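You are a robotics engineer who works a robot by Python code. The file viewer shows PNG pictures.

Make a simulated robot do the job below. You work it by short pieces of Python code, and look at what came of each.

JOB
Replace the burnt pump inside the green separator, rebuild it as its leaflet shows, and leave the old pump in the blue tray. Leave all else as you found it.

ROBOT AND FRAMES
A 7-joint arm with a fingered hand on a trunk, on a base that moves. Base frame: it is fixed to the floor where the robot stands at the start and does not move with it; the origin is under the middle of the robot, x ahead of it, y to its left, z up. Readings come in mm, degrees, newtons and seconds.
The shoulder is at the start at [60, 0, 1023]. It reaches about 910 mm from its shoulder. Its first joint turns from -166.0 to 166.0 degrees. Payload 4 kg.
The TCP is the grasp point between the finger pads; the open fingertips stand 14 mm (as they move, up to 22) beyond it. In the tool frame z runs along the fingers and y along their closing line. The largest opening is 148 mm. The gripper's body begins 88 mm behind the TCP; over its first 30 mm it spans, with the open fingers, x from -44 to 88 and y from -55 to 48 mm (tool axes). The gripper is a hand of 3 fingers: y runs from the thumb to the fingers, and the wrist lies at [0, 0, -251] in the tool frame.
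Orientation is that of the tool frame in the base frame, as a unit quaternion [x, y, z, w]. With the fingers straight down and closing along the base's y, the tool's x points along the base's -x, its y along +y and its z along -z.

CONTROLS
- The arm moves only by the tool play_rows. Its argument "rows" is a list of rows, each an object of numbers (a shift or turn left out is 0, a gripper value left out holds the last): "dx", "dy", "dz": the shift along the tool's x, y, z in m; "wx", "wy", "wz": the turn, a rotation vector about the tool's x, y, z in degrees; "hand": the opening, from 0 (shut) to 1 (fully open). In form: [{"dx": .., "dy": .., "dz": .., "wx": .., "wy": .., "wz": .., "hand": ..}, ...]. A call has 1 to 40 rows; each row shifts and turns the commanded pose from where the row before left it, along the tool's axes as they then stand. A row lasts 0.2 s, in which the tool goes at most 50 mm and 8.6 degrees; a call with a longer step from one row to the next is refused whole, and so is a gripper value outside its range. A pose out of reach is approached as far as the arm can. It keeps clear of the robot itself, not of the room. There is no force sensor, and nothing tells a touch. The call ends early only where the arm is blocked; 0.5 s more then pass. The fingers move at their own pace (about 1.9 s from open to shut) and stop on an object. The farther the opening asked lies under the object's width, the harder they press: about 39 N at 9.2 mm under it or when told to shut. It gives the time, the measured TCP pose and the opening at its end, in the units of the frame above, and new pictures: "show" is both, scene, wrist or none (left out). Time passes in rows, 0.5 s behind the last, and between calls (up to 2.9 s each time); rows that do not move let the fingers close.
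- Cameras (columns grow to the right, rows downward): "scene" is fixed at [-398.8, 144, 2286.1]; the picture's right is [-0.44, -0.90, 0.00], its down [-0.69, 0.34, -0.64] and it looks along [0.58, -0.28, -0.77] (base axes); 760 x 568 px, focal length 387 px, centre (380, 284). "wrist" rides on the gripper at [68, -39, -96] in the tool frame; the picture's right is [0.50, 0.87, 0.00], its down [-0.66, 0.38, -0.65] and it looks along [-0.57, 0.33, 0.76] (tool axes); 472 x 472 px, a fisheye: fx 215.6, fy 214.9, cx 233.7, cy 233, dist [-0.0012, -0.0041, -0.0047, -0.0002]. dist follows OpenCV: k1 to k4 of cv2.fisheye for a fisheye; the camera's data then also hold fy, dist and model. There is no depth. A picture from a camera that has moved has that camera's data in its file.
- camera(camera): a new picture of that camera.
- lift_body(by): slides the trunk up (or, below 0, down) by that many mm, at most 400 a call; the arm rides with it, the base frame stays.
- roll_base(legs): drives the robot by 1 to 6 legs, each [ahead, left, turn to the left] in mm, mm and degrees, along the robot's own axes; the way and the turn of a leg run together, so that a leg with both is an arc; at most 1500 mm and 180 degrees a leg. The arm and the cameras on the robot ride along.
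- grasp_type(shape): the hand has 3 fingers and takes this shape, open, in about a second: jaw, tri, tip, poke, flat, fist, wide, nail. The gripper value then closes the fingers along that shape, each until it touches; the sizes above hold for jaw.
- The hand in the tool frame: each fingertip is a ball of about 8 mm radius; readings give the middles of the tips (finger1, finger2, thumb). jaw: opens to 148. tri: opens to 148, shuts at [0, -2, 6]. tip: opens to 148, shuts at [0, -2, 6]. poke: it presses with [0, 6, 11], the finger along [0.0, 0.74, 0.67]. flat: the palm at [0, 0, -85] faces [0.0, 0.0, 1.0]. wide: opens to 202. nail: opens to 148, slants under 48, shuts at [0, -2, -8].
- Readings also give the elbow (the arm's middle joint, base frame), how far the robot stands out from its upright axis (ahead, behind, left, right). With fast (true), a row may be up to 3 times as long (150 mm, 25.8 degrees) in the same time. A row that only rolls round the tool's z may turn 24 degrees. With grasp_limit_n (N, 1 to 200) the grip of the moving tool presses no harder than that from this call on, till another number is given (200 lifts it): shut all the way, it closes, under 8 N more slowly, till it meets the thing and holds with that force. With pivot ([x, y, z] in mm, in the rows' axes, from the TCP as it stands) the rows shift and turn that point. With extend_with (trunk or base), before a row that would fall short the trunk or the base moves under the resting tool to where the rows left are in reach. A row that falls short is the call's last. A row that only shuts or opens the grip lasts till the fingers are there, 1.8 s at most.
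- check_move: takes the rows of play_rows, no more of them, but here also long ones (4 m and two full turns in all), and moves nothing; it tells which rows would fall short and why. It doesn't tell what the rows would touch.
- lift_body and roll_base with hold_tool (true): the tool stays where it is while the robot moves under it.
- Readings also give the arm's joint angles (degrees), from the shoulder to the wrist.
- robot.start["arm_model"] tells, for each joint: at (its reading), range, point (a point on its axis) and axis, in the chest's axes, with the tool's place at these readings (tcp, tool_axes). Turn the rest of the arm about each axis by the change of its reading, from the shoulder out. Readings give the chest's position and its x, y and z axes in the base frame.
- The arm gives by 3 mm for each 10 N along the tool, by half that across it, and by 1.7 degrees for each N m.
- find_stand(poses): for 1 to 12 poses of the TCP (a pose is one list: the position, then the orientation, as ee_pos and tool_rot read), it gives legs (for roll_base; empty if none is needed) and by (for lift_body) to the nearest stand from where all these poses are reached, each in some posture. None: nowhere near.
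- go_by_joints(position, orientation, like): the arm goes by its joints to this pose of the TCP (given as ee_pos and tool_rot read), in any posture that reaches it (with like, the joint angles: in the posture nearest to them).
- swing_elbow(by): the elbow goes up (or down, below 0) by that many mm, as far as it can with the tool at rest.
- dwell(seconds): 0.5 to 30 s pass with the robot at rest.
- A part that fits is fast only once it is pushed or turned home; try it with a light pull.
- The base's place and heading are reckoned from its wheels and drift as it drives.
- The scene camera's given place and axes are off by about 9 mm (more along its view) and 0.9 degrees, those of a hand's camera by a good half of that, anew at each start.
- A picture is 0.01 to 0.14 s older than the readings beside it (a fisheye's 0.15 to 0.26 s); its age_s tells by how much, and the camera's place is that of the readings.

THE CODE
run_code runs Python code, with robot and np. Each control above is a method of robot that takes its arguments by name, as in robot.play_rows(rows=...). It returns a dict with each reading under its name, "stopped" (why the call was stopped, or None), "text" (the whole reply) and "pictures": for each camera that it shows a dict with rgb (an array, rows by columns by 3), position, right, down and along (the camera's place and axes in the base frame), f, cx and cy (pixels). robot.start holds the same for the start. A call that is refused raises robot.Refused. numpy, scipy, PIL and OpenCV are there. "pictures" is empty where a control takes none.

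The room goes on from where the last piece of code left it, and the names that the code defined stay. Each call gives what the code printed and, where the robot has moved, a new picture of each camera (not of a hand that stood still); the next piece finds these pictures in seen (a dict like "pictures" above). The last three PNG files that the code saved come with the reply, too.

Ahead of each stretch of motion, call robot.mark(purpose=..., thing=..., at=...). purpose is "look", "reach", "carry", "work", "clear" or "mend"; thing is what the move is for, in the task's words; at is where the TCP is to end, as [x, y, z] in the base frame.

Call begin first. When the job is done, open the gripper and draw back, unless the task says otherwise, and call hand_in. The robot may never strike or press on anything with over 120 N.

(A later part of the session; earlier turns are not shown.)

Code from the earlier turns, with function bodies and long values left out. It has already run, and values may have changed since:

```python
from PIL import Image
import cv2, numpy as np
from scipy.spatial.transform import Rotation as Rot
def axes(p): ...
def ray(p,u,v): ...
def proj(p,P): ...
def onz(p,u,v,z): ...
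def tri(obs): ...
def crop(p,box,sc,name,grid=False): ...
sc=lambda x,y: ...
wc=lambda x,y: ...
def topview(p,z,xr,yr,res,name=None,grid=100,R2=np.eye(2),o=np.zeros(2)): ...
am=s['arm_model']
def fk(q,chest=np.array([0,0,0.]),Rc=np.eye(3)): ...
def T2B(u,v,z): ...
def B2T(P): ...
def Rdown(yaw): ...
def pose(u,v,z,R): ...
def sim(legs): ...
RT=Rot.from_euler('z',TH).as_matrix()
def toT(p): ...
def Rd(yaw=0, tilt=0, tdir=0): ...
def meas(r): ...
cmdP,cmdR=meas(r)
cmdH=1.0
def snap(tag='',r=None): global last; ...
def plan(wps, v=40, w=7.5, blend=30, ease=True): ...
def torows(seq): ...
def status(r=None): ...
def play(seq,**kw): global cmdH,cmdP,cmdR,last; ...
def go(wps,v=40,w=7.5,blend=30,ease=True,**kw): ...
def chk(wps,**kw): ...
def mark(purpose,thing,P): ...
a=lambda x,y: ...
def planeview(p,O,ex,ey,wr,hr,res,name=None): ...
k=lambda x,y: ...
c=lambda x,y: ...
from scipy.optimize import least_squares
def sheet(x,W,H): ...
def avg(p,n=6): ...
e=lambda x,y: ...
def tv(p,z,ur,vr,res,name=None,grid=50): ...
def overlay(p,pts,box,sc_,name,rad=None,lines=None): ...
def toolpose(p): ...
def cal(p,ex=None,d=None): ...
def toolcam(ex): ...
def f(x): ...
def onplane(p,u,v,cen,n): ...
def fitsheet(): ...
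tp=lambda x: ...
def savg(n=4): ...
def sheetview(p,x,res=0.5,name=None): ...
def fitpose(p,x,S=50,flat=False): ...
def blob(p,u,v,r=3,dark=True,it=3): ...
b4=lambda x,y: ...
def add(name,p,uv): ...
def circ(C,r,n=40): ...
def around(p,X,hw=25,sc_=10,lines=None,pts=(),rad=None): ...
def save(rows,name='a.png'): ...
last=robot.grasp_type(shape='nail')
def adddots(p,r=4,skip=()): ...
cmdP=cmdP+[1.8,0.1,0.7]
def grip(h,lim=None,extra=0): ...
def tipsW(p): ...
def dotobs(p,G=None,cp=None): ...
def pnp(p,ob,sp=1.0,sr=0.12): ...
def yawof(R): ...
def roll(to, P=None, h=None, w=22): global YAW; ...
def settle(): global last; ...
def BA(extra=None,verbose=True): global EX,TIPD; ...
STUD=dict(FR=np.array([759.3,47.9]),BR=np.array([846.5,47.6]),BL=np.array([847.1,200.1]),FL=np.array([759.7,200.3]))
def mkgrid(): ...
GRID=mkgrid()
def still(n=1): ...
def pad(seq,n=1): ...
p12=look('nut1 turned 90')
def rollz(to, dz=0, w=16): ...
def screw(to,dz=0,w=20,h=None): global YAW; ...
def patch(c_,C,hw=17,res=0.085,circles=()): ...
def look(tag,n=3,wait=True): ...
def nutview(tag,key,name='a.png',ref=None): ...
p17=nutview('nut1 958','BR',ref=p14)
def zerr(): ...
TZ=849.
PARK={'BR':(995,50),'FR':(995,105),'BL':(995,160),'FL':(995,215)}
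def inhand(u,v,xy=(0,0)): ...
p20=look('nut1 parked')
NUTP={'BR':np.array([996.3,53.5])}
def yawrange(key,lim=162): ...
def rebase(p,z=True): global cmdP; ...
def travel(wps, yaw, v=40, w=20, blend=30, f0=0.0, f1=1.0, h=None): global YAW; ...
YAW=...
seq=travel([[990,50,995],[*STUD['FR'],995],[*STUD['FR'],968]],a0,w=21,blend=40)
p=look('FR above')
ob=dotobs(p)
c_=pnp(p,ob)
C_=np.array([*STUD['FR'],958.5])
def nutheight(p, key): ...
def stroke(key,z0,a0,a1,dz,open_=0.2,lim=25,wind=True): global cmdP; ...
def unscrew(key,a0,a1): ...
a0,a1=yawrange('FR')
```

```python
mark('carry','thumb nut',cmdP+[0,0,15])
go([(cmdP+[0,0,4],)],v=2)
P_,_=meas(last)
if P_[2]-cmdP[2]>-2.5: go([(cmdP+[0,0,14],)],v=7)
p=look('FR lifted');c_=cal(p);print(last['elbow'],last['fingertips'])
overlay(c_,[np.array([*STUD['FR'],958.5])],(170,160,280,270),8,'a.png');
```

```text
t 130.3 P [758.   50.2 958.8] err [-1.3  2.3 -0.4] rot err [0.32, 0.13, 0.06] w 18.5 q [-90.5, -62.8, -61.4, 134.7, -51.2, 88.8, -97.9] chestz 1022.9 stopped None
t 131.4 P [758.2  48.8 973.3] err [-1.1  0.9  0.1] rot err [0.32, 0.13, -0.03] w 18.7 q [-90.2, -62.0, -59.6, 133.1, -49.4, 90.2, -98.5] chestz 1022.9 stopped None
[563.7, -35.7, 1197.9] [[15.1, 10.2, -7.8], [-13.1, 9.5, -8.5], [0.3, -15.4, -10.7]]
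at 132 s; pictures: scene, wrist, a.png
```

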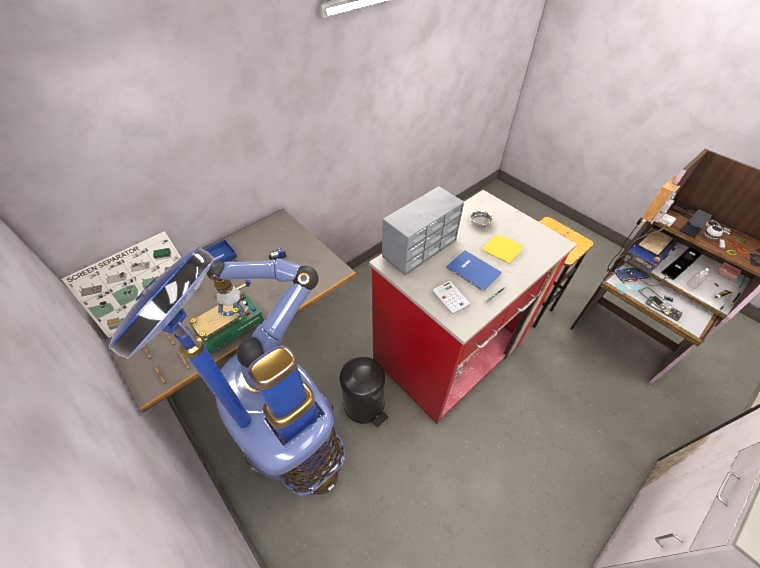

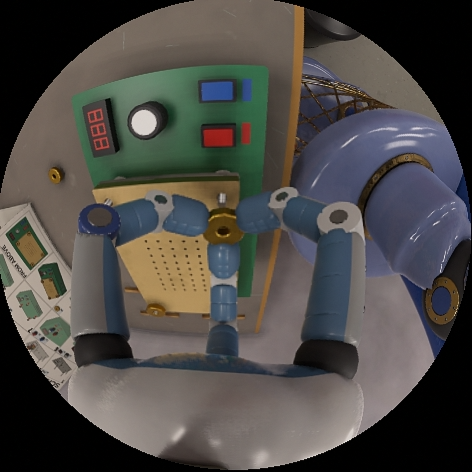

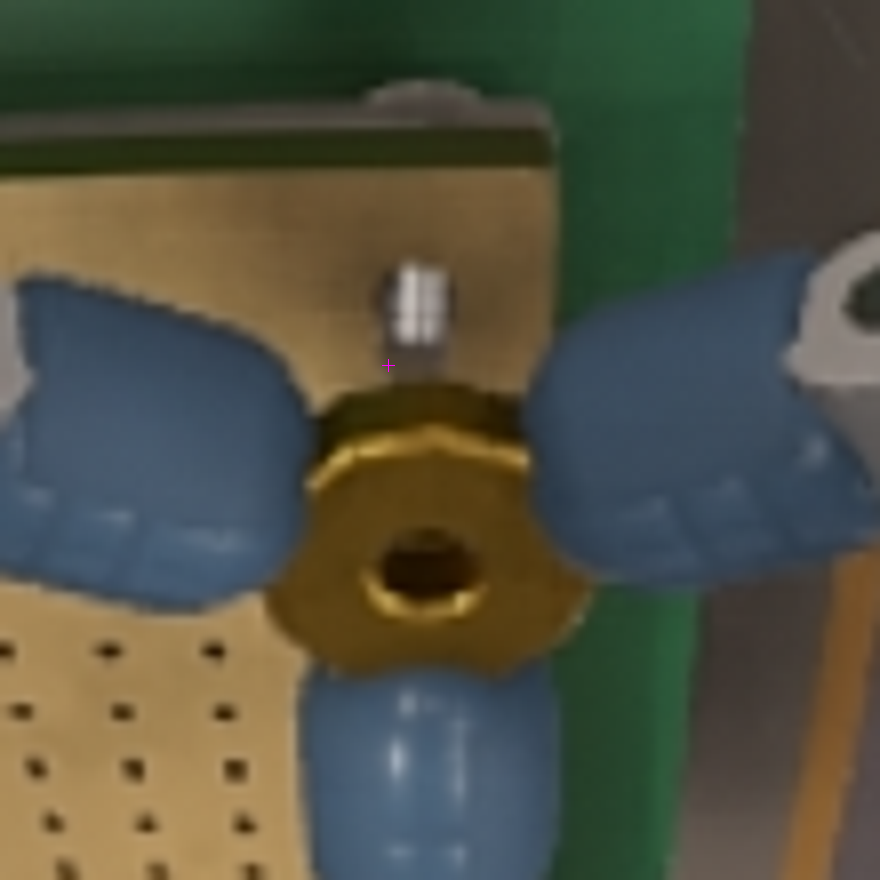

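```python
pFRl=p
ob=dotobs(p);c_=pnp(p,ob,sp=3)
save([tv(c_,TZ+9,(965,1025),(20,80),0.12,grid=10),tv(c_,958.5,(730,790),(20,80),0.12,grid=10),tv(c_,958.5,(820,880),(20,80),0.12,grid=10)])
def parknut(key,yaw=30):
    global YAW
    mark('carry','thumb nut',[*PARK[key],848]);P=PARK[key]
    play(travel([[*cmdP[:2],988],[935,(P[1]*2+cmdP[1])/3,985],[*P,930],[*P,862]],yaw,v=38,w=8,blend=25))
    p=look('over table',1);d=rebase(p);print(d)
    go([([*P,848.3],)],v=7)
    mark('clear','thumb nut',[*P,875])
    play([(cmdP,cmdR,0.22)]);go([([*P,875],)],v=15)
    p=look('parked '+key);c_=cal(p)
    g=cv2.cvtColor(p['rgb'],cv2.COLOR_RGB2GRAY);uv=blob(p,*blob(p,*proj(c_,np.array([*P,TZ+9])),r=7),r=6);NUTP[key]=onz(c_,*uv,TZ+9)[:2];print(key,NUTP[key])
    Image.fromarray(patch(c_,np.array([*NUTP[key],TZ+9]),circles=(3.5,11.5))).save('b.png')
parknut('FR')
```

```text
FR lifted 30 d [1.81, 0.17, -0.04, 0.05, 0.02, 0.04] P [759.43, 49.32, 972.82] -cmd [0.13, 1.42, -0.38] rot [0.32, 0.12, 0.03] med 0.22
t 134.6 P [993.5 107.8 859.7] err [-1.5  2.8 -2.3] rot err [0.01, -0.11, 0.46] w 18.7 q [-134.6, -63.9, -101.4, 95.0, -64.5, 77.6, -76.4] chestz 1023.3 stopped None
[-1.5  2.4 -1.5]
t 135.9 P [994.6 104.9 849.5] err [-0.4 -0.1  1.2] rot err [0.01, -0.11, 0.46] w 18.8 q [-134.7, -64.8, -102.4, 95.1, -65.4, 76.6, -76.5] chestz 1023.3 stopped None
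t 137.4 P [994.6 104.9 849.9] err [-0.4 -0.1  1.6] rot err [0.01, -0.11, 0.46] w 35.6 q [-134.6, -64.8, -102.4, 95.1, -65.4, 76.7, -76.5] chestz 1023.3 stopped None
t 138.5 P [996.6 103.6 875. ] err [ 1.6 -1.4 -0. ] rot err [-0.09, -0.24, 0.46] w 32.1 q [-134.1, -62.7, -100.3, 94.0, -63.2, 79.0, -77.5] chestz 1023.2 stopped None
FR [995.5 106.5]
at 139 s; pictures: scene, wrist, a.png, b.png
```

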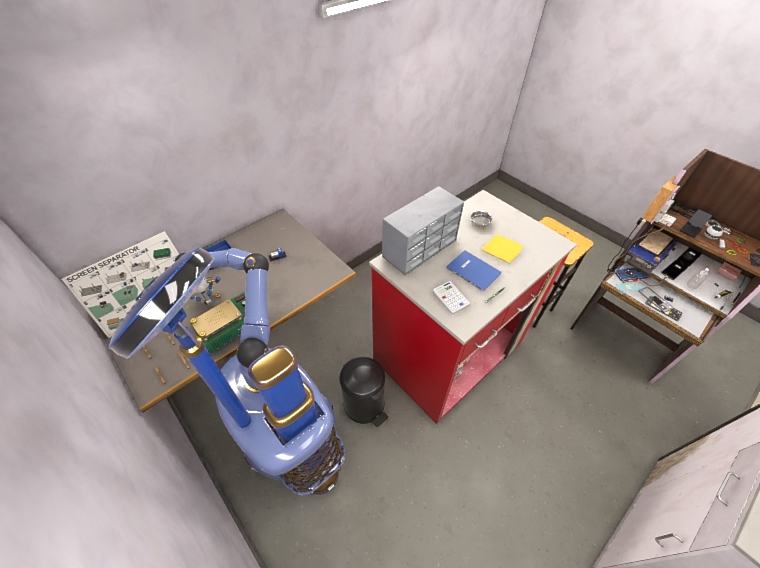

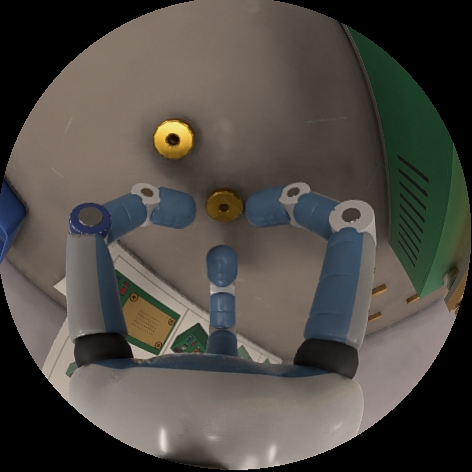

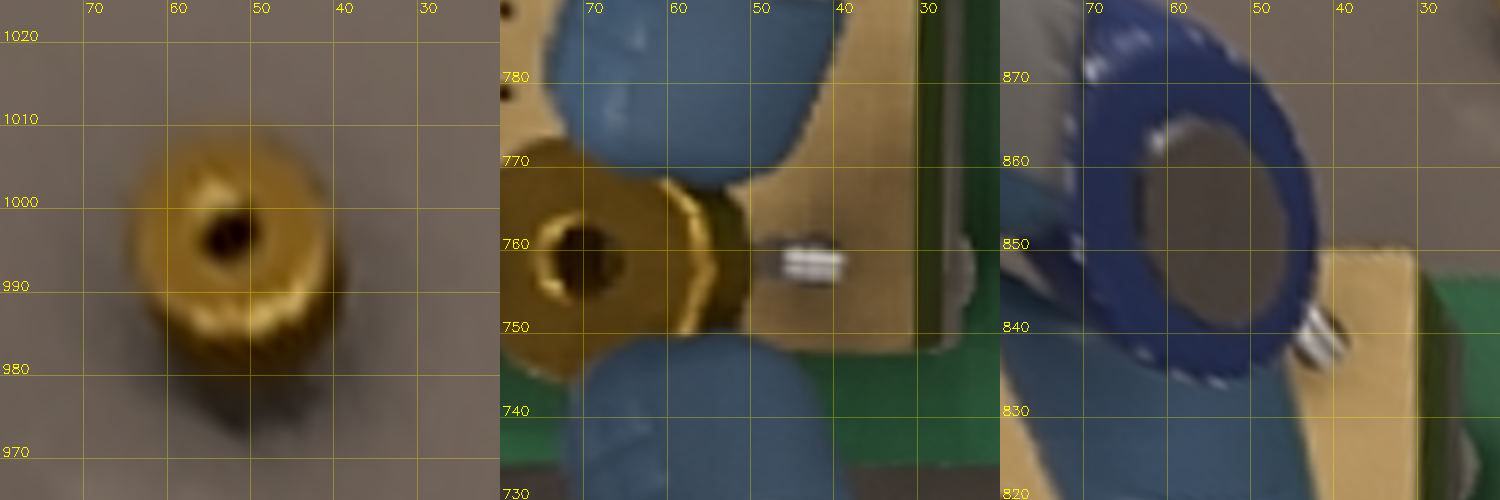

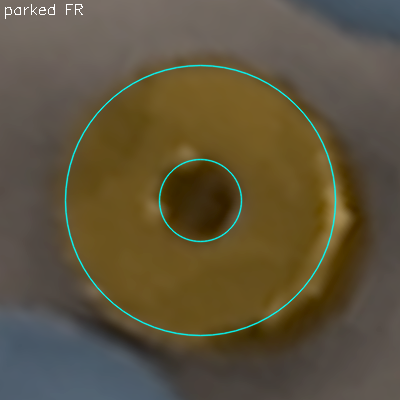

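```python
a0,a1=yawrange('FL',156);print(a0,a1)
y0=YAW;seq=travel([[985,110,995],[*STUD['FL'],995],[*STUD['FL'],970]],a0,w=18,blend=40)
print(robot.check_move(rows=torows(seq))['text'])
```

```text
-225.77719329810566 86.22280670189434
every row is in reach
fingertips at the last pose, as now bent (base frame): [[689.0, 376.0, 979.0], [653.0, 397.0, 979.0], [689.0, 418.0, 979.0]]
at 139 s; pictures: scene, wrist
```

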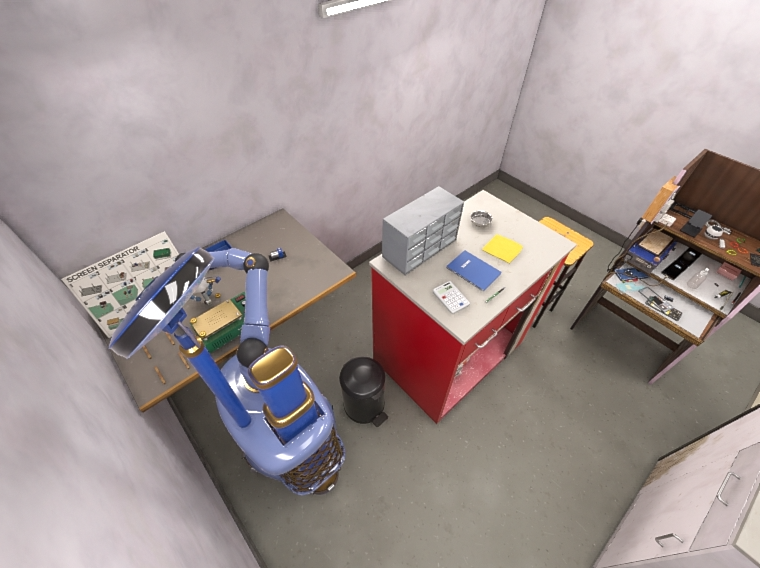

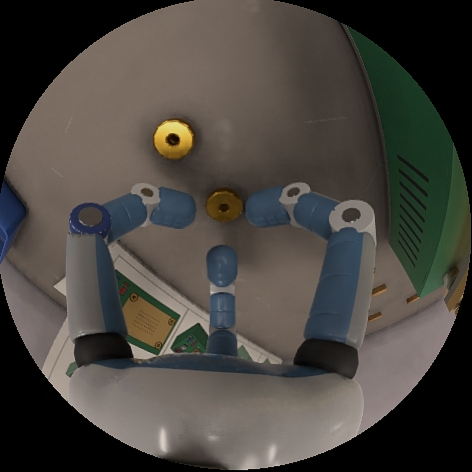

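```python
mark('reach','thumb nut',[*STUD['FL'],970])
play(seq,fast=True);print(last['elbow'])
p=look('FL above');ob=dotobs(p);c_=pnp(p,ob,sp=2) if len(ob)>5 else cal(p)
C_=np.array([*STUD['FL'],958.5]);save([patch(c_,C_,circles=(2,11.5)),patch(c_,np.array([*STUD['BL'],958.5]),circles=(2,11.5))])
```

```text
t 143.1 P [758.8 198.4 969.4] err [-0.9 -1.9 -0.6] rot err [-0.16, -0.04, -0.05] w 32.8 q [-133.0, 19.9, -123.4, 131.3, 18.8, 61.3, 134.5] chestz 1022.3 stopped None
[387.5, 311.7, 1345.8]
FL above 45 d [1.56, -1.89, 0.44, 0.02, -0.02, -0.06] P [760.27, 196.54, 970.18] -cmd [0.57, -3.76, 0.18] rot [-0.14, -0.02, 0.09] med 0.1
at 144 s; pictures: scene, wrist, a.png
```

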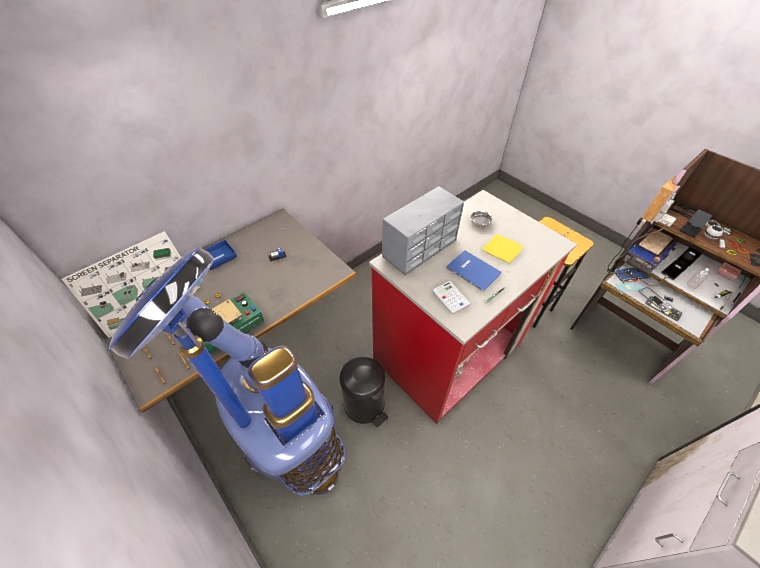

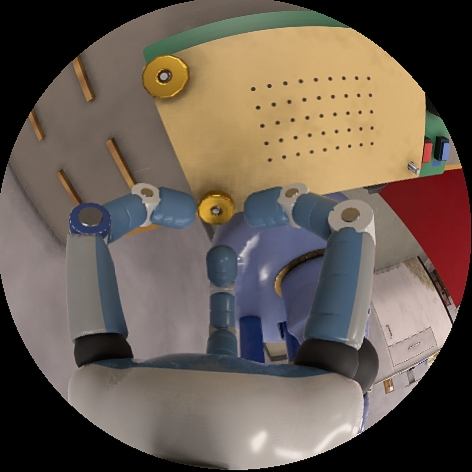

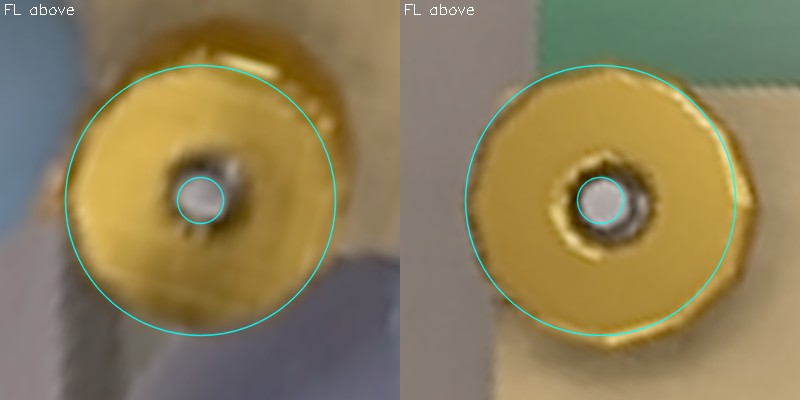

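```python
print(rebase(p))
def unscrew(key,a0,a1,n=5):
    ims=[]
    for i in range(n):
        stroke(key,950.3+0.35*i,a0,a1,1.2 if i<n-1 else 4,wind=i>0)
        p=look('z',2);t=np.array(last['fingertips']);ob=dotobs(p)
        if len(ob)>8: pnp(p,ob,sp=2)
        print(' stroke',i+1,'tips r',np.hypot(t[:,0],t[:,1]))
        C_=np.array([*STUD[key],958.5]);ims.append(around(cal(p),C_,25,5,lines=[circ(C_,2)]))
    save(ims)
unscrew('FL',-246,72)
```

```text
[ 0.6 -3.8  0.2]
t 148.7 P [759.9 202.4 951.8] err [0.2 2.1 0.3] rot err [-0.09, -0.31, 0.76] w 19.4 q [-140.5, 14.3, -126.0, 133.3, 13.8, 55.7, -157.0] chestz 1022.7 stopped None
z 39 d [1.21, -1.76, 0.61, 0.01, 0.08, -0.01] P [760.97, 200.39, 952.43] -cmd [1.27, 0.09, 0.93] rot [-0.04, -0.19, 0.7] med 0.24
 stroke 1 tips r [17.8 16.8 16.5]
t 158.0 P [759.5 202.5 951.8] err [-0.2  2.2 -0.1] rot err [0.0, 0.0, 0.19] w 19.3 q [-140.1, 14.2, -125.8, 133.1, 13.9, 56.1, -156.9] chestz 1021.8 stopped None
 stroke 2 tips r [17.8 17.5 17.6]
t 167.5 P [759.9 202.6 951.7] err [ 0.2  2.3 -0.5] rot err [-0.16, 0.05, 0.68] w 18.7 q [-138.4, 14.8, -124.3, 133.1, 14.4, 56.2, -157.7] chestz 1022.6 stopped None
z 13 d [1.09, -2.2, 0.4, -0.06, 0.0, 0.15] P [760.95, 200.45, 952.55] -cmd [1.25, 0.15, 0.35] rot [-0.2, -0.03, 0.69] med 0.11
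 stroke 3 tips r [17.8 15.2 17.2]
t 176.9 P [760.  202.6 951.6] err [ 0.3  2.3 -1. ] rot err [0.0, 0.0, 0.68] w 19.0 q [-140.1, 14.2, -125.7, 133.1, 13.9, 56.0, -157.1] chestz 1022.4 stopped None
z 13 d [1.32, -1.96, 0.49, -0.06, 0.01, 0.11] P [761.14, 200.33, 952.41] -cmd [1.44, 0.03, -0.14] rot [-0.0, 0.02, 0.74] med 0.17
 stroke 4 tips r [17.8 16.  15.7]
t 185.9 P [759.5 203.  955.9] err [-0.2  2.7  0.2] rot err [0.47, -0.14, 0.68] w 17.6 q [-139.6, 15.2, -126.1, 132.8, 15.1, 57.0, -158.6] chestz 1022.6 stopped None
 stroke 5 tips r [17.9 13.5 17.4]
at 186 s; pictures: scene, wrist, a.png
```

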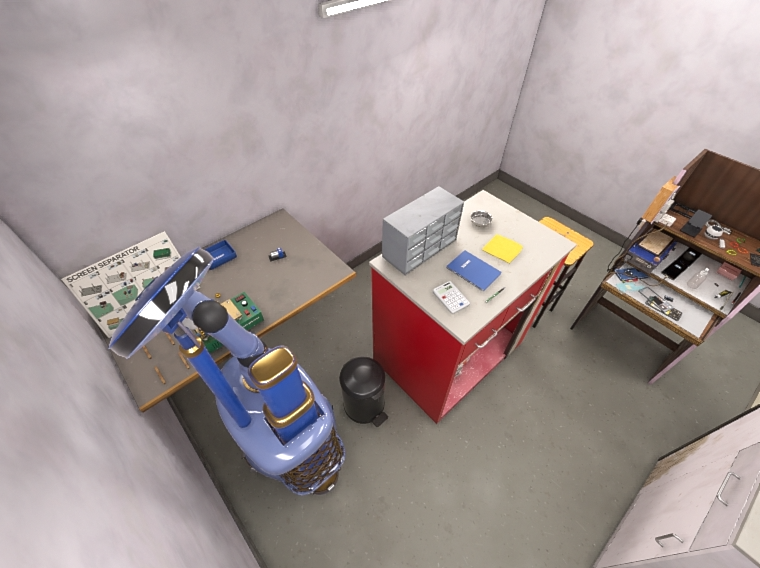

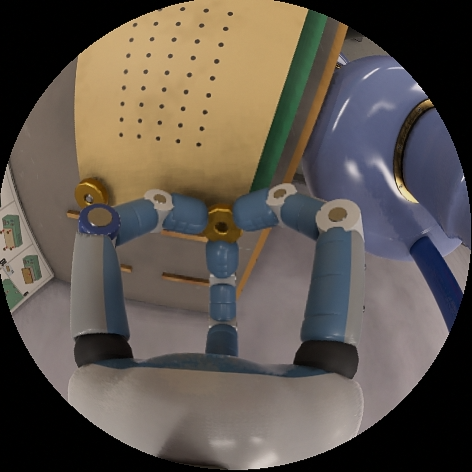

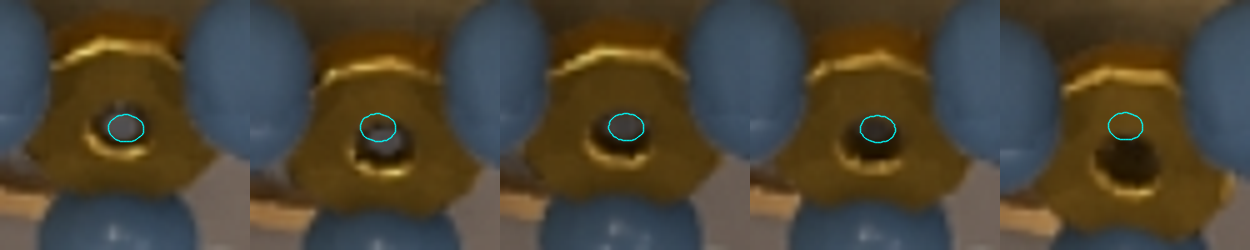

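```python
def liftoff():
    mark('carry','thumb nut',cmdP+[0,0,4]);z0=meas(last)[0][2]
    go([(cmdP+[0,0,4],)],v=2.5)
    dz=meas(last)[0][2]-z0;print('rose',dz);assert dz>2.0
liftoff();parknut('FL')
```

```text
t 187.4 P [759.  201.8 960.4] err [-0.7  1.5  0.7] rot err [0.41, -0.04, 0.36] w 17.7 q [-139.6, 15.6, -126.5, 132.4, 15.2, 57.9, -158.6] chestz 1022.7 stopped None
rose 4.399999999999977
t 190.0 P [993.4 220.2 863. ] err [-1.6  5.2  1. ] rot err [0.23, 0.03, 0.35] w 16.9 q [-154.9, -51.6, -119.2, 91.2, -47.9, 66.6, -73.8] chestz 1023.2 stopped None
[-1.8  4.8 -0.3]
t 191.6 P [995.7 213.4 851.8] err [ 0.7 -1.6  3.5] rot err [0.23, 0.03, 0.46] w 17.2 q [-153.1, -54.2, -116.8, 91.7, -51.5, 67.3, -72.5] chestz 1022.5 stopped None
t 193.1 P [994.9 212.9 850.2] err [-0.1 -2.1  1.9] rot err [0.11, 0.01, 0.46] w 34.3 q [-153.1, -54.4, -116.9, 91.8, -51.6, 67.1, -72.5] chestz 1022.3 stopped None
t 194.1 P [996.1 214.2 877.5] err [ 1.1 -0.8  2.5] rot err [0.23, 0.03, 0.46] w 34.2 q [-152.3, -52.6, -114.8, 90.3, -49.8, 70.1, -73.7] chestz 1022.3 stopped None
FL [993.4 215.4]
at 195 s; pictures: scene, wrist, b.png
```

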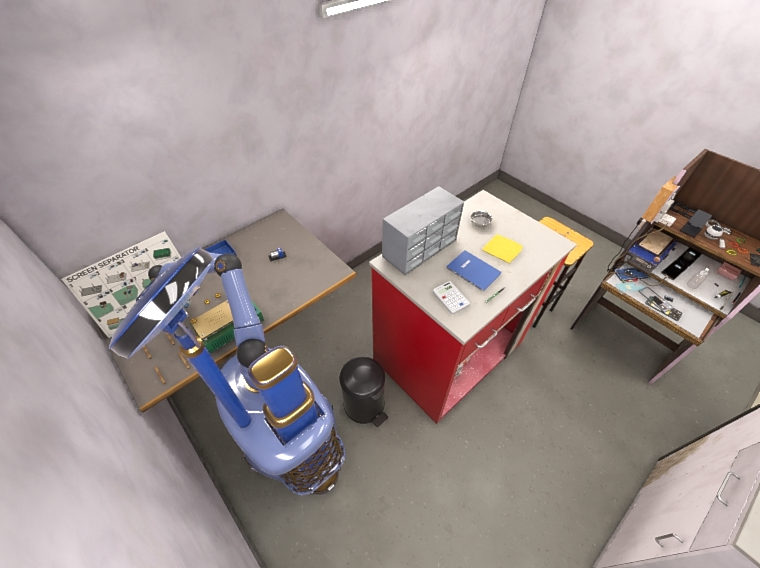

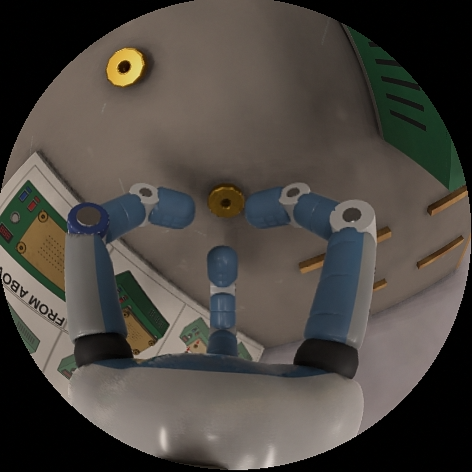

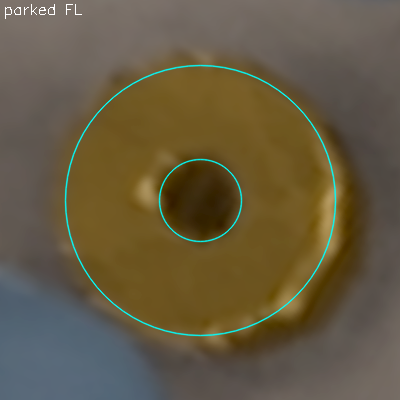

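```python
def chestT(r=None):
    r=r or last;return RT.T@np.array(r['chest position']),RT.T@np.array(r['chest axes']).T
def fkT(q): 
    c_,R_=chestT();return fk(q,c_,R_)
def ik(P,R,q0,wq3=0.0):
    lo,hi=np.array(am['range']).T
    def f(q):
        p_,r_,_=fkT(q);return np.r_[p_-P,Rot.from_matrix(r_@R.T).as_rotvec(degrees=True)*5,(q-q0)*0.002,wq3*q[2]]
    return least_squares(f,np.clip(q0,lo+.1,hi-.1),bounds=(lo,hi)).x
qn=np.array(last['joint angles']);print(fkT(qn)[0],meas(last)[0])
Pa=np.array([960,210,1030.]);qa=ik(Pa,Rd(30),qn);print(qa)
a0,a1=yawrange('BL',158);print(a0,a1)
Pb=np.array([847,200,1020.]);qb=ik(Pb,Rd(a0),np.array([-15,0,0,112,0,68,150.]),0.05);print(qb)
for t in np.linspace(0,1,9):
    p_,r_,pts=fkT(qa+(qb-qa)*t);print(p_,r_[:,2],'elbow',pts[3])
```

```text
[995.4 212.7 877. ] [996.  214.3 877.3]
[-146.1  -39.7 -103.2   84.6  -38.6   85.8  -77.7]
-232.63567727508732 83.36432272491268
[-15.8   1.6   0.  110.4  -0.   68.  158.3]
[ 960.  210. 1030.] [-0.  0. -1.] elbow [ 704.5    8.3 1276.1]
[ 942.9  186.5 1090.4] [ 0.1  0.1 -1. ] elbow [ 651.2  -21.  1299.7]
[ 918.3  173.6 1137.4] [ 0.2  0.1 -1. ] elbow [ 596.6  -28.3 1319.8]
[ 892.8  173.1 1165. ] [ 0.3  0.1 -1. ] elbow [ 549.1  -16.  1336. ]
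[ 872.8  181.6 1170. ] [ 0.3  0.1 -1. ] elbow [ 515.2   10.8 1348.1]
[ 861.3  193.  1153. ] [ 0.3  0.  -1. ] elbow [ 498.8   44.9 1356.2]
[ 856.4  201.1 1117.8] [ 0.2 -0.  -1. ] elbow [ 500.5   78.3 1360.3]
[ 853.2  203.  1070.8] [ 0.1 -0.  -1. ] elbow [ 517.7  103.5 1360.8]
[ 847.  200. 1020.] [-0.  0. -1.] elbow [ 545.1  115.2 1358.1]
at 195 s; pictures: none, as the robot has not moved
```

```python
def byjoints(P,R,like):
    global last,cmdP,cmdR
    last=robot.go_by_joints(position=[float(x) for x in RT@P],orientation=[float(x) for x in Rot.from_matrix(RT@R).as_quat()],like=[float(x) for x in like])
    cmdP,cmdR=np.array(P,float),R;status()
mark('reach','thumb nut',[*STUD['BL'],970])
go([([985,212,960],),([965,210,1020],)])
byjoints(np.array([847,200,1015.]),Rd(a0),qb);YAW=a0
go([([*STUD['BL'],970],)],v=25)
p=look('BL above');ob=dotobs(p);c_=pnp(p,ob,sp=2) if len(ob)>5 else cal(p)
C_=np.array([*STUD['BL'],958.5]);save([patch(c_,C_,circles=(2,11.5)),patch(c_,np.array([*STUD['FL'],958.5]),circles=(2,)),patch(c_,np.array([*STUD['BR'],958.5]),circles=(2,)),patch(c_,np.array([*NUTP['FR'],858]),circles=(3.5,11.5))])
```

```text
t 196.1 P [ 967.2  209.  1024. ] err [ 2.2 -1.   4. ] rot err [0.13, -0.1, 0.46] w 34.2 q [-146.3, -41.4, -103.1, 84.2, -40.1, 85.6, -77.9] chestz 1022.3 stopped None
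t 200.2 P [ 846.2  199.7 1014.6] err [-0.8 -0.3 -0.4] rot err [0.0, 0.0, 0.1] w 34.2 q [-35.9, 1.8, -20.6, 111.3, 0.7, 67.0, 157.6] chestz 1022.6 stopped None
t 201.2 P [846.2 199.2 969.1] err [-0.9 -0.9 -0.9] rot err [-0.09, 0.06, 0.21] w 34.2 q [-35.1, 4.7, -20.6, 116.5, 1.8, 59.1, 156.0] chestz 1022.6 stopped None
BL above 12 d [0.99, -2.37, 0.46, 0.07, 0.02, 0.12] P [847.22, 196.37, 970.13] -cmd [0.12, -3.73, 0.13] rot [0.03, -0.04, 0.31] med 0.28
at 202 s; pictures: scene, wrist, a.png
```

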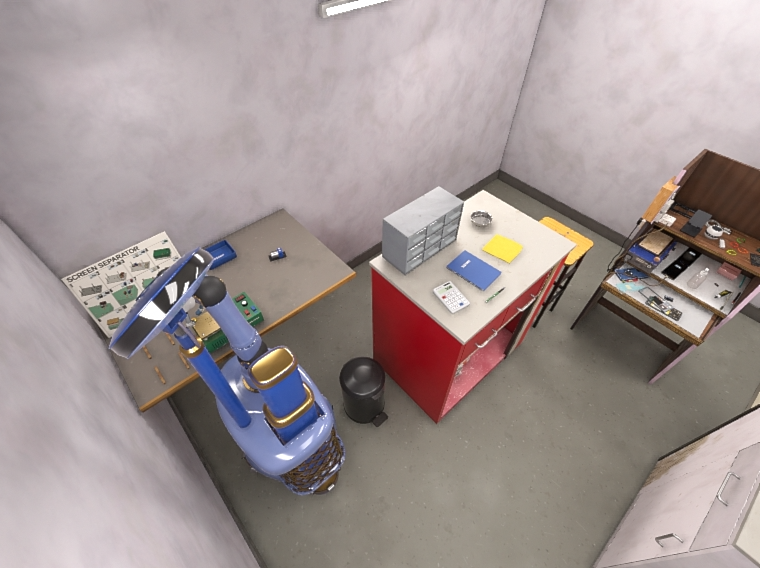

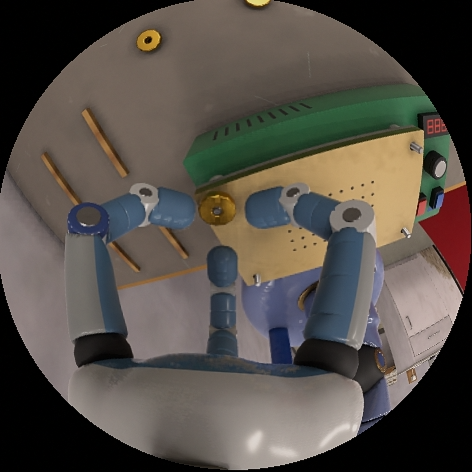

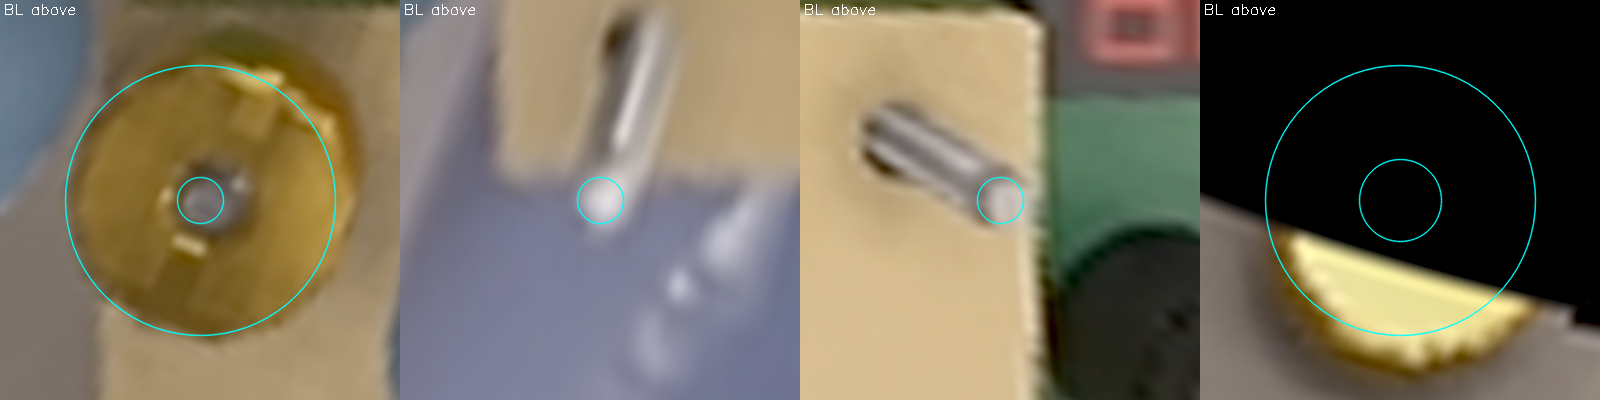

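```python
SH=np.array([-1.2,2.1])
for k_ in STUD: STUD[k_]=STUD[k_]+SH
for k_ in GRID: GRID[k_][:2]+=SH
p['d']=None;c_=pnp(p,dotobs(p),sp=2);print(rebase(p))
unscrew('BL',-233,83)
```

```text
BL above 13 d [-0.32, -0.29, 0.34, 0.07, 0.03, 0.1] P [845.91, 198.45, 970.01] -cmd [-1.19, -1.65, 0.01] rot [0.02, -0.04, 0.29] med 0.24
[-1.2 -1.6  0. ]
t 207.2 P [847.7 201.  951.8] err [ 1.8 -1.2  0.3] rot err [-0.19, 0.29, -0.1] w 19.1 q [-11.8, 6.1, 4.7, 118.1, -0.8, 56.1, -156.0] chestz 1022.6 stopped None
z 44 d [-1.43, 0.38, 0.34, 0.25, -0.07, 0.19] P [845.93, 202.05, 952.03] -cmd [0.03, -0.15, 0.53] rot [0.08, 0.1, 0.06] med 0.16
 stroke 1 tips r [18.1 16.  17.7]
t 216.6 P [847.2 202.7 952.3] err [1.3 0.5 0.4] rot err [-0.19, -0.13, -0.1] w 20.0 q [-11.7, 6.2, 4.9, 118.0, -0.9, 55.9, -156.0] chestz 1022.7 stopped None
z 44 d [-1.24, 0.38, 0.06, 0.23, -0.07, 0.2] P [847.16, 203.5, 952.11] -cmd [1.26, 1.3, 0.26] rot [0.05, -0.12, 0.46] med 0.17
 stroke 2 tips r [18.5 15.9 17.6]
t 225.7 P [848.5 203.6 952.9] err [2.6 1.4 0.7] rot err [-0.1, -0.06, 0.31] w 20.0 q [-11.6, 6.0, 5.1, 117.9, -0.9, 56.0, -156.2] chestz 1022.6 stopped None
z 44 d [-1.23, -0.15, 0.25, 0.29, -0.04, 0.18] P [847.32, 203.55, 953.31] -cmd [1.42, 1.35, 1.11] rot [0.16, -0.26, 0.48] med 0.17
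 stroke 3 tips r [20.2 15.9 17.6]
t 234.8 P [847.9 205.3 952.1] err [ 2.   3.1 -0.5] rot err [0.03, 0.16, 0.22] w 18.2 q [-11.5, 6.3, 5.3, 117.8, -0.7, 56.1, -156.1] chestz 1023.3 stopped None
z 44 d [-0.56, -0.01, 0.38, 0.12, -0.04, 0.01] P [847.33, 204.98, 952.08] -cmd [1.43, 2.78, -0.47] rot [0.18, 0.13, 0.24] med 0.17
 stroke 4 tips r [20.6 13.6 15.3]
t 244.2 P [846.  204.7 954.8] err [ 0.1  2.5 -0.9] rot err [-0.13, 0.19, 0.06] w 19.0 q [-12.1, 5.9, 4.7, 117.6, -0.8, 56.7, -156.1] chestz 1023.5 stopped None
z 45 d [0.54, 0.25, 0.99, 0.3, -0.09, 0.06] P [846.91, 203.85, 955.86] -cmd [1.01, 1.65, 0.16] rot [0.1, 0.04, 0.1] med 0.16
 stroke 5 tips r [18.7 15.1 16.1]
at 245 s; pictures: scene, wrist, a.png
```

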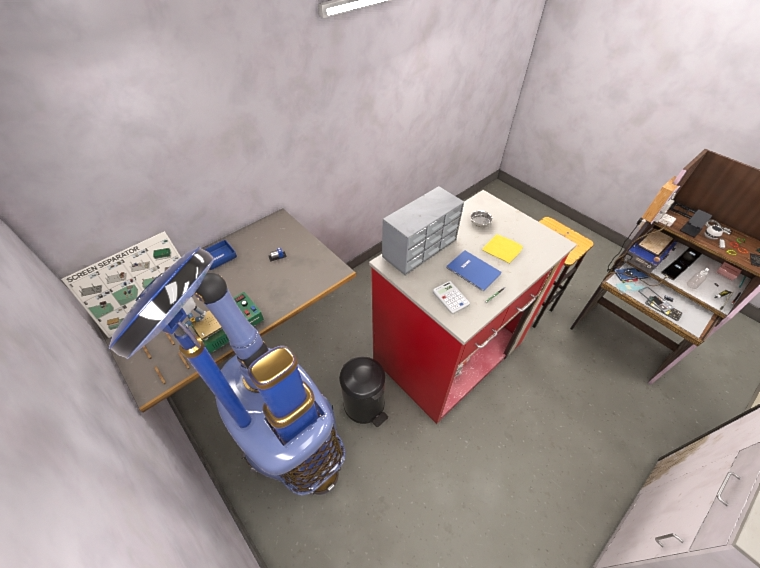

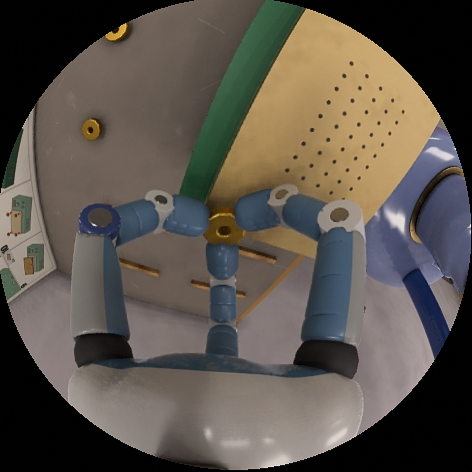

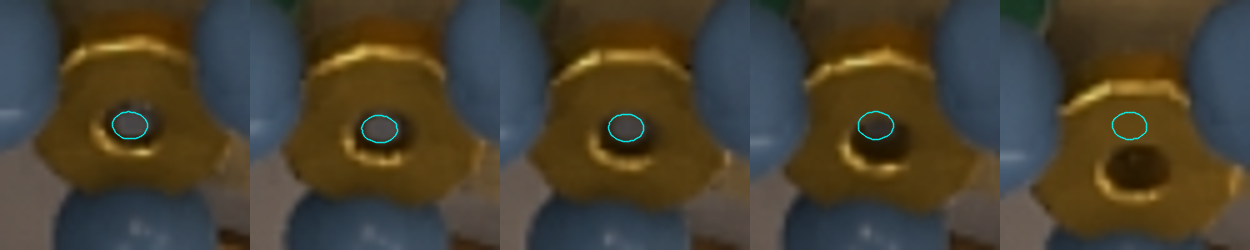

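```python
liftoff();parknut('BL')
# side views of the stack's right end
def sideview(c_,P0,P1,zr,res=0.1,name=None,ticks=5):
    P0=np.array([*P0,0.]);P1=np.array([*P1,0.]);L=np.linalg.norm(P1-P0)
    im=np.ascontiguousarray(planeview(c_,P0,(P1-P0)/L,np.array([0,0,1.]),(0,L),zr,res));im=(255*(im/255.)**0.65).astype(np.uint8)
    for z in np.arange(np.ceil(zr[0]/ticks)*ticks,zr[1],ticks):
        y=int((zr[1]-z)/res);cv2.line(im,(0,y),(40,y),(255,255,0),1);cv2.putText(im,str(int(z)),(42,y+4),0,0.4,(255,255,0),1)
    if name: Image.fromarray(im).save(name)
    return im
save([[sideview(cal(p17),(870,35.3),(740,35.3),(915,960))],[sideview(cal(pFRl),(870,35.3),(740,35.3),(915,960))]],'a.png')
sideview(cal(p12),(858.2,60),(858.2,215),(915,960),name='c.png');
```

```text
t 245.7 P [845.8 202.3 959.7] err [-0.1  0.1  0. ] rot err [-0.32, 0.06, 0.06] w 19.4 q [-12.0, 5.5, 4.6, 117.3, -0.7, 57.4, -156.1] chestz 1023.5 stopped None
rose 4.800000000000068
t 248.0 P [997.1 161.3 863.4] err [2.1 1.3 1.4] rot err [0.23, 0.03, -0.16] w 19.4 q [-12.8, 34.6, -8.4, 93.0, 6.2, 52.9, -117.9] chestz 1023.5 stopped None
[1.9 2.1 1.2]
t 249.7 P [994.9 160.3 847.9] err [-0.1  0.3 -0.4] rot err [0.13, -0.1, -0.05] w 20.2 q [-14.0, 35.5, -10.1, 94.4, 7.9, 50.7, -119.5] chestz 1023.3 stopped None
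t 251.2 P [994.5 160.6 850. ] err [-0.5  0.6  1.7] rot err [0.01, -0.11, -0.05] w 35.3 q [-14.0, 35.5, -10.2, 94.4, 7.9, 50.7, -119.4] chestz 1023.3 stopped None
t 252.3 P [993.9 160.1 874.3] err [-1.1  0.1 -0.7] rot err [0.11, 0.01, -0.05] w 33.0 q [-14.0, 33.2, -10.2, 93.4, 7.1, 54.0, -118.9] chestz 1023.2 stopped None
BL [992.6 158.4]
at 253 s; pictures: scene, wrist, b.png, a.png, c.png
```

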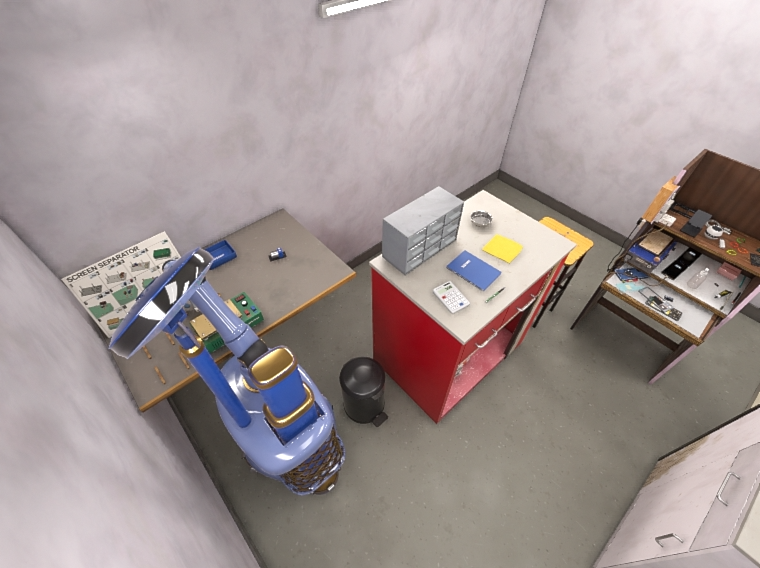

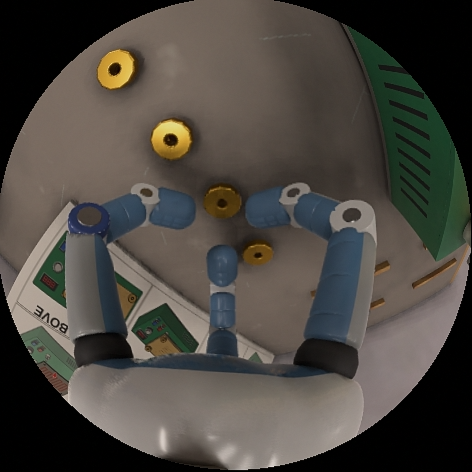

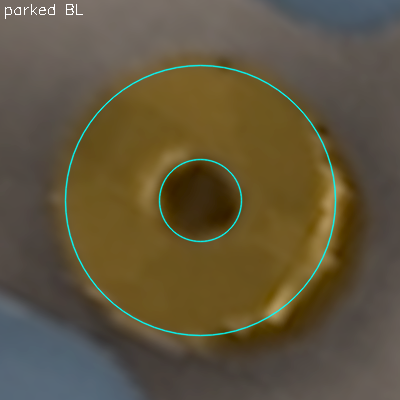

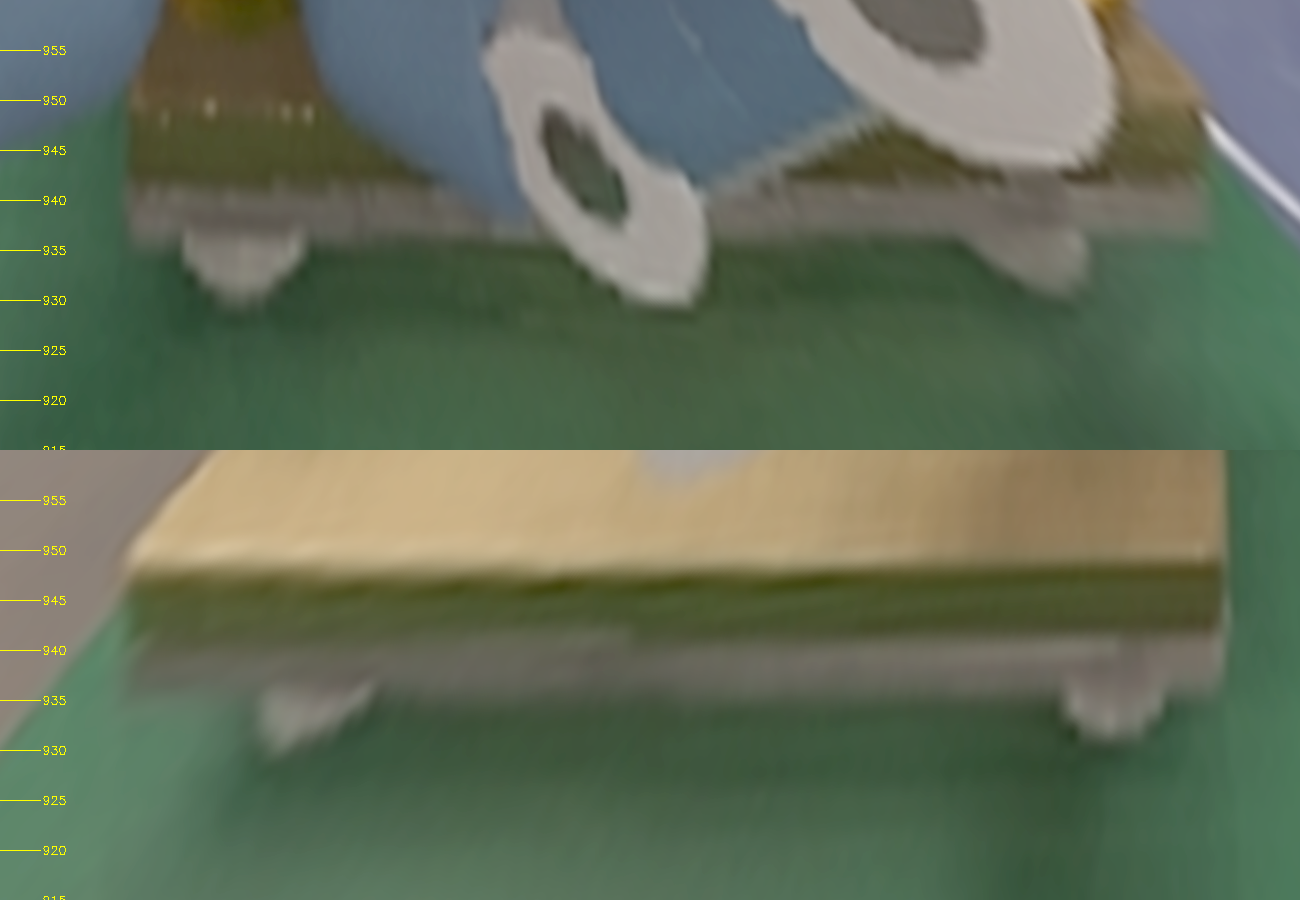

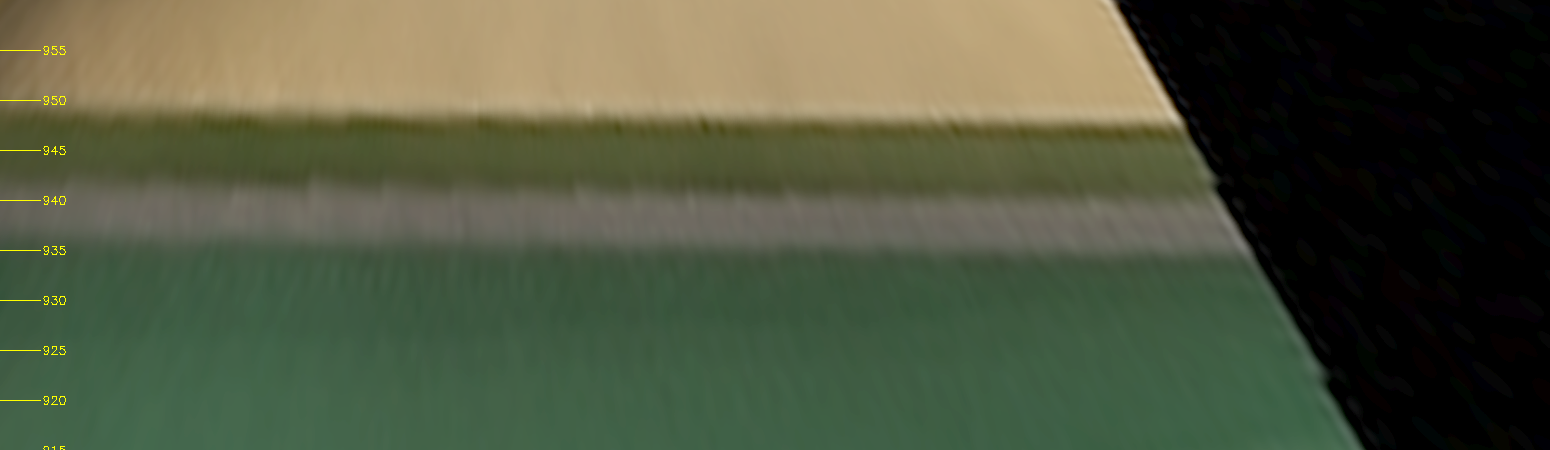

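```python
PC=np.mean(list(STUD.values()),0);print(PC)
G1=np.array([PC[0],PC[1]+24.0,953.5])
mark('reach','top plate',G1+[0,0,25])
seq=travel([[975,158,1000],[*G1[:2],1015],[*G1[:2],980]],-180,w=19,blend=40)
n=len(seq);seq=[(P_,R_,float(np.interp(i,[2,n-4],[cmdH,1.0]))) for i,(P_,R_,h) in enumerate(seq)]
play(seq,fast=True)
p=look('plate above');ob=dotobs(p);c_=pnp(p,ob,sp=2);pPA=p;print(last['fingertips'])
tv(c_,949,(720,890),(20,250),0.17,'a.png',grid=10);
```

```text
[801.9 126.1]
t 255.8 P [800.9 149.7 978.9] err [-1.1 -0.4 -1.1] rot err [-0.05, -0.34, -0.19] w 144.4 q [-42.0, -6.3, -31.0, 125.6, -3.9, 59.7, 103.1] chestz 1023.1 stopped None
plate above 45 d [0.06, 1.14, -0.0, -0.04, -0.03, 0.16] P [801.14, 150.56, 979.96] -cmd [-0.81, 0.48, -0.04] rot [-0.1, -0.29, 0.13] med 0.24
[[71.9, 41.0, 5.6], [-71.7, 41.5, 5.9], [-0.3, -82.4, 5.7]]
at 256 s; pictures: scene, wrist, a.png
```

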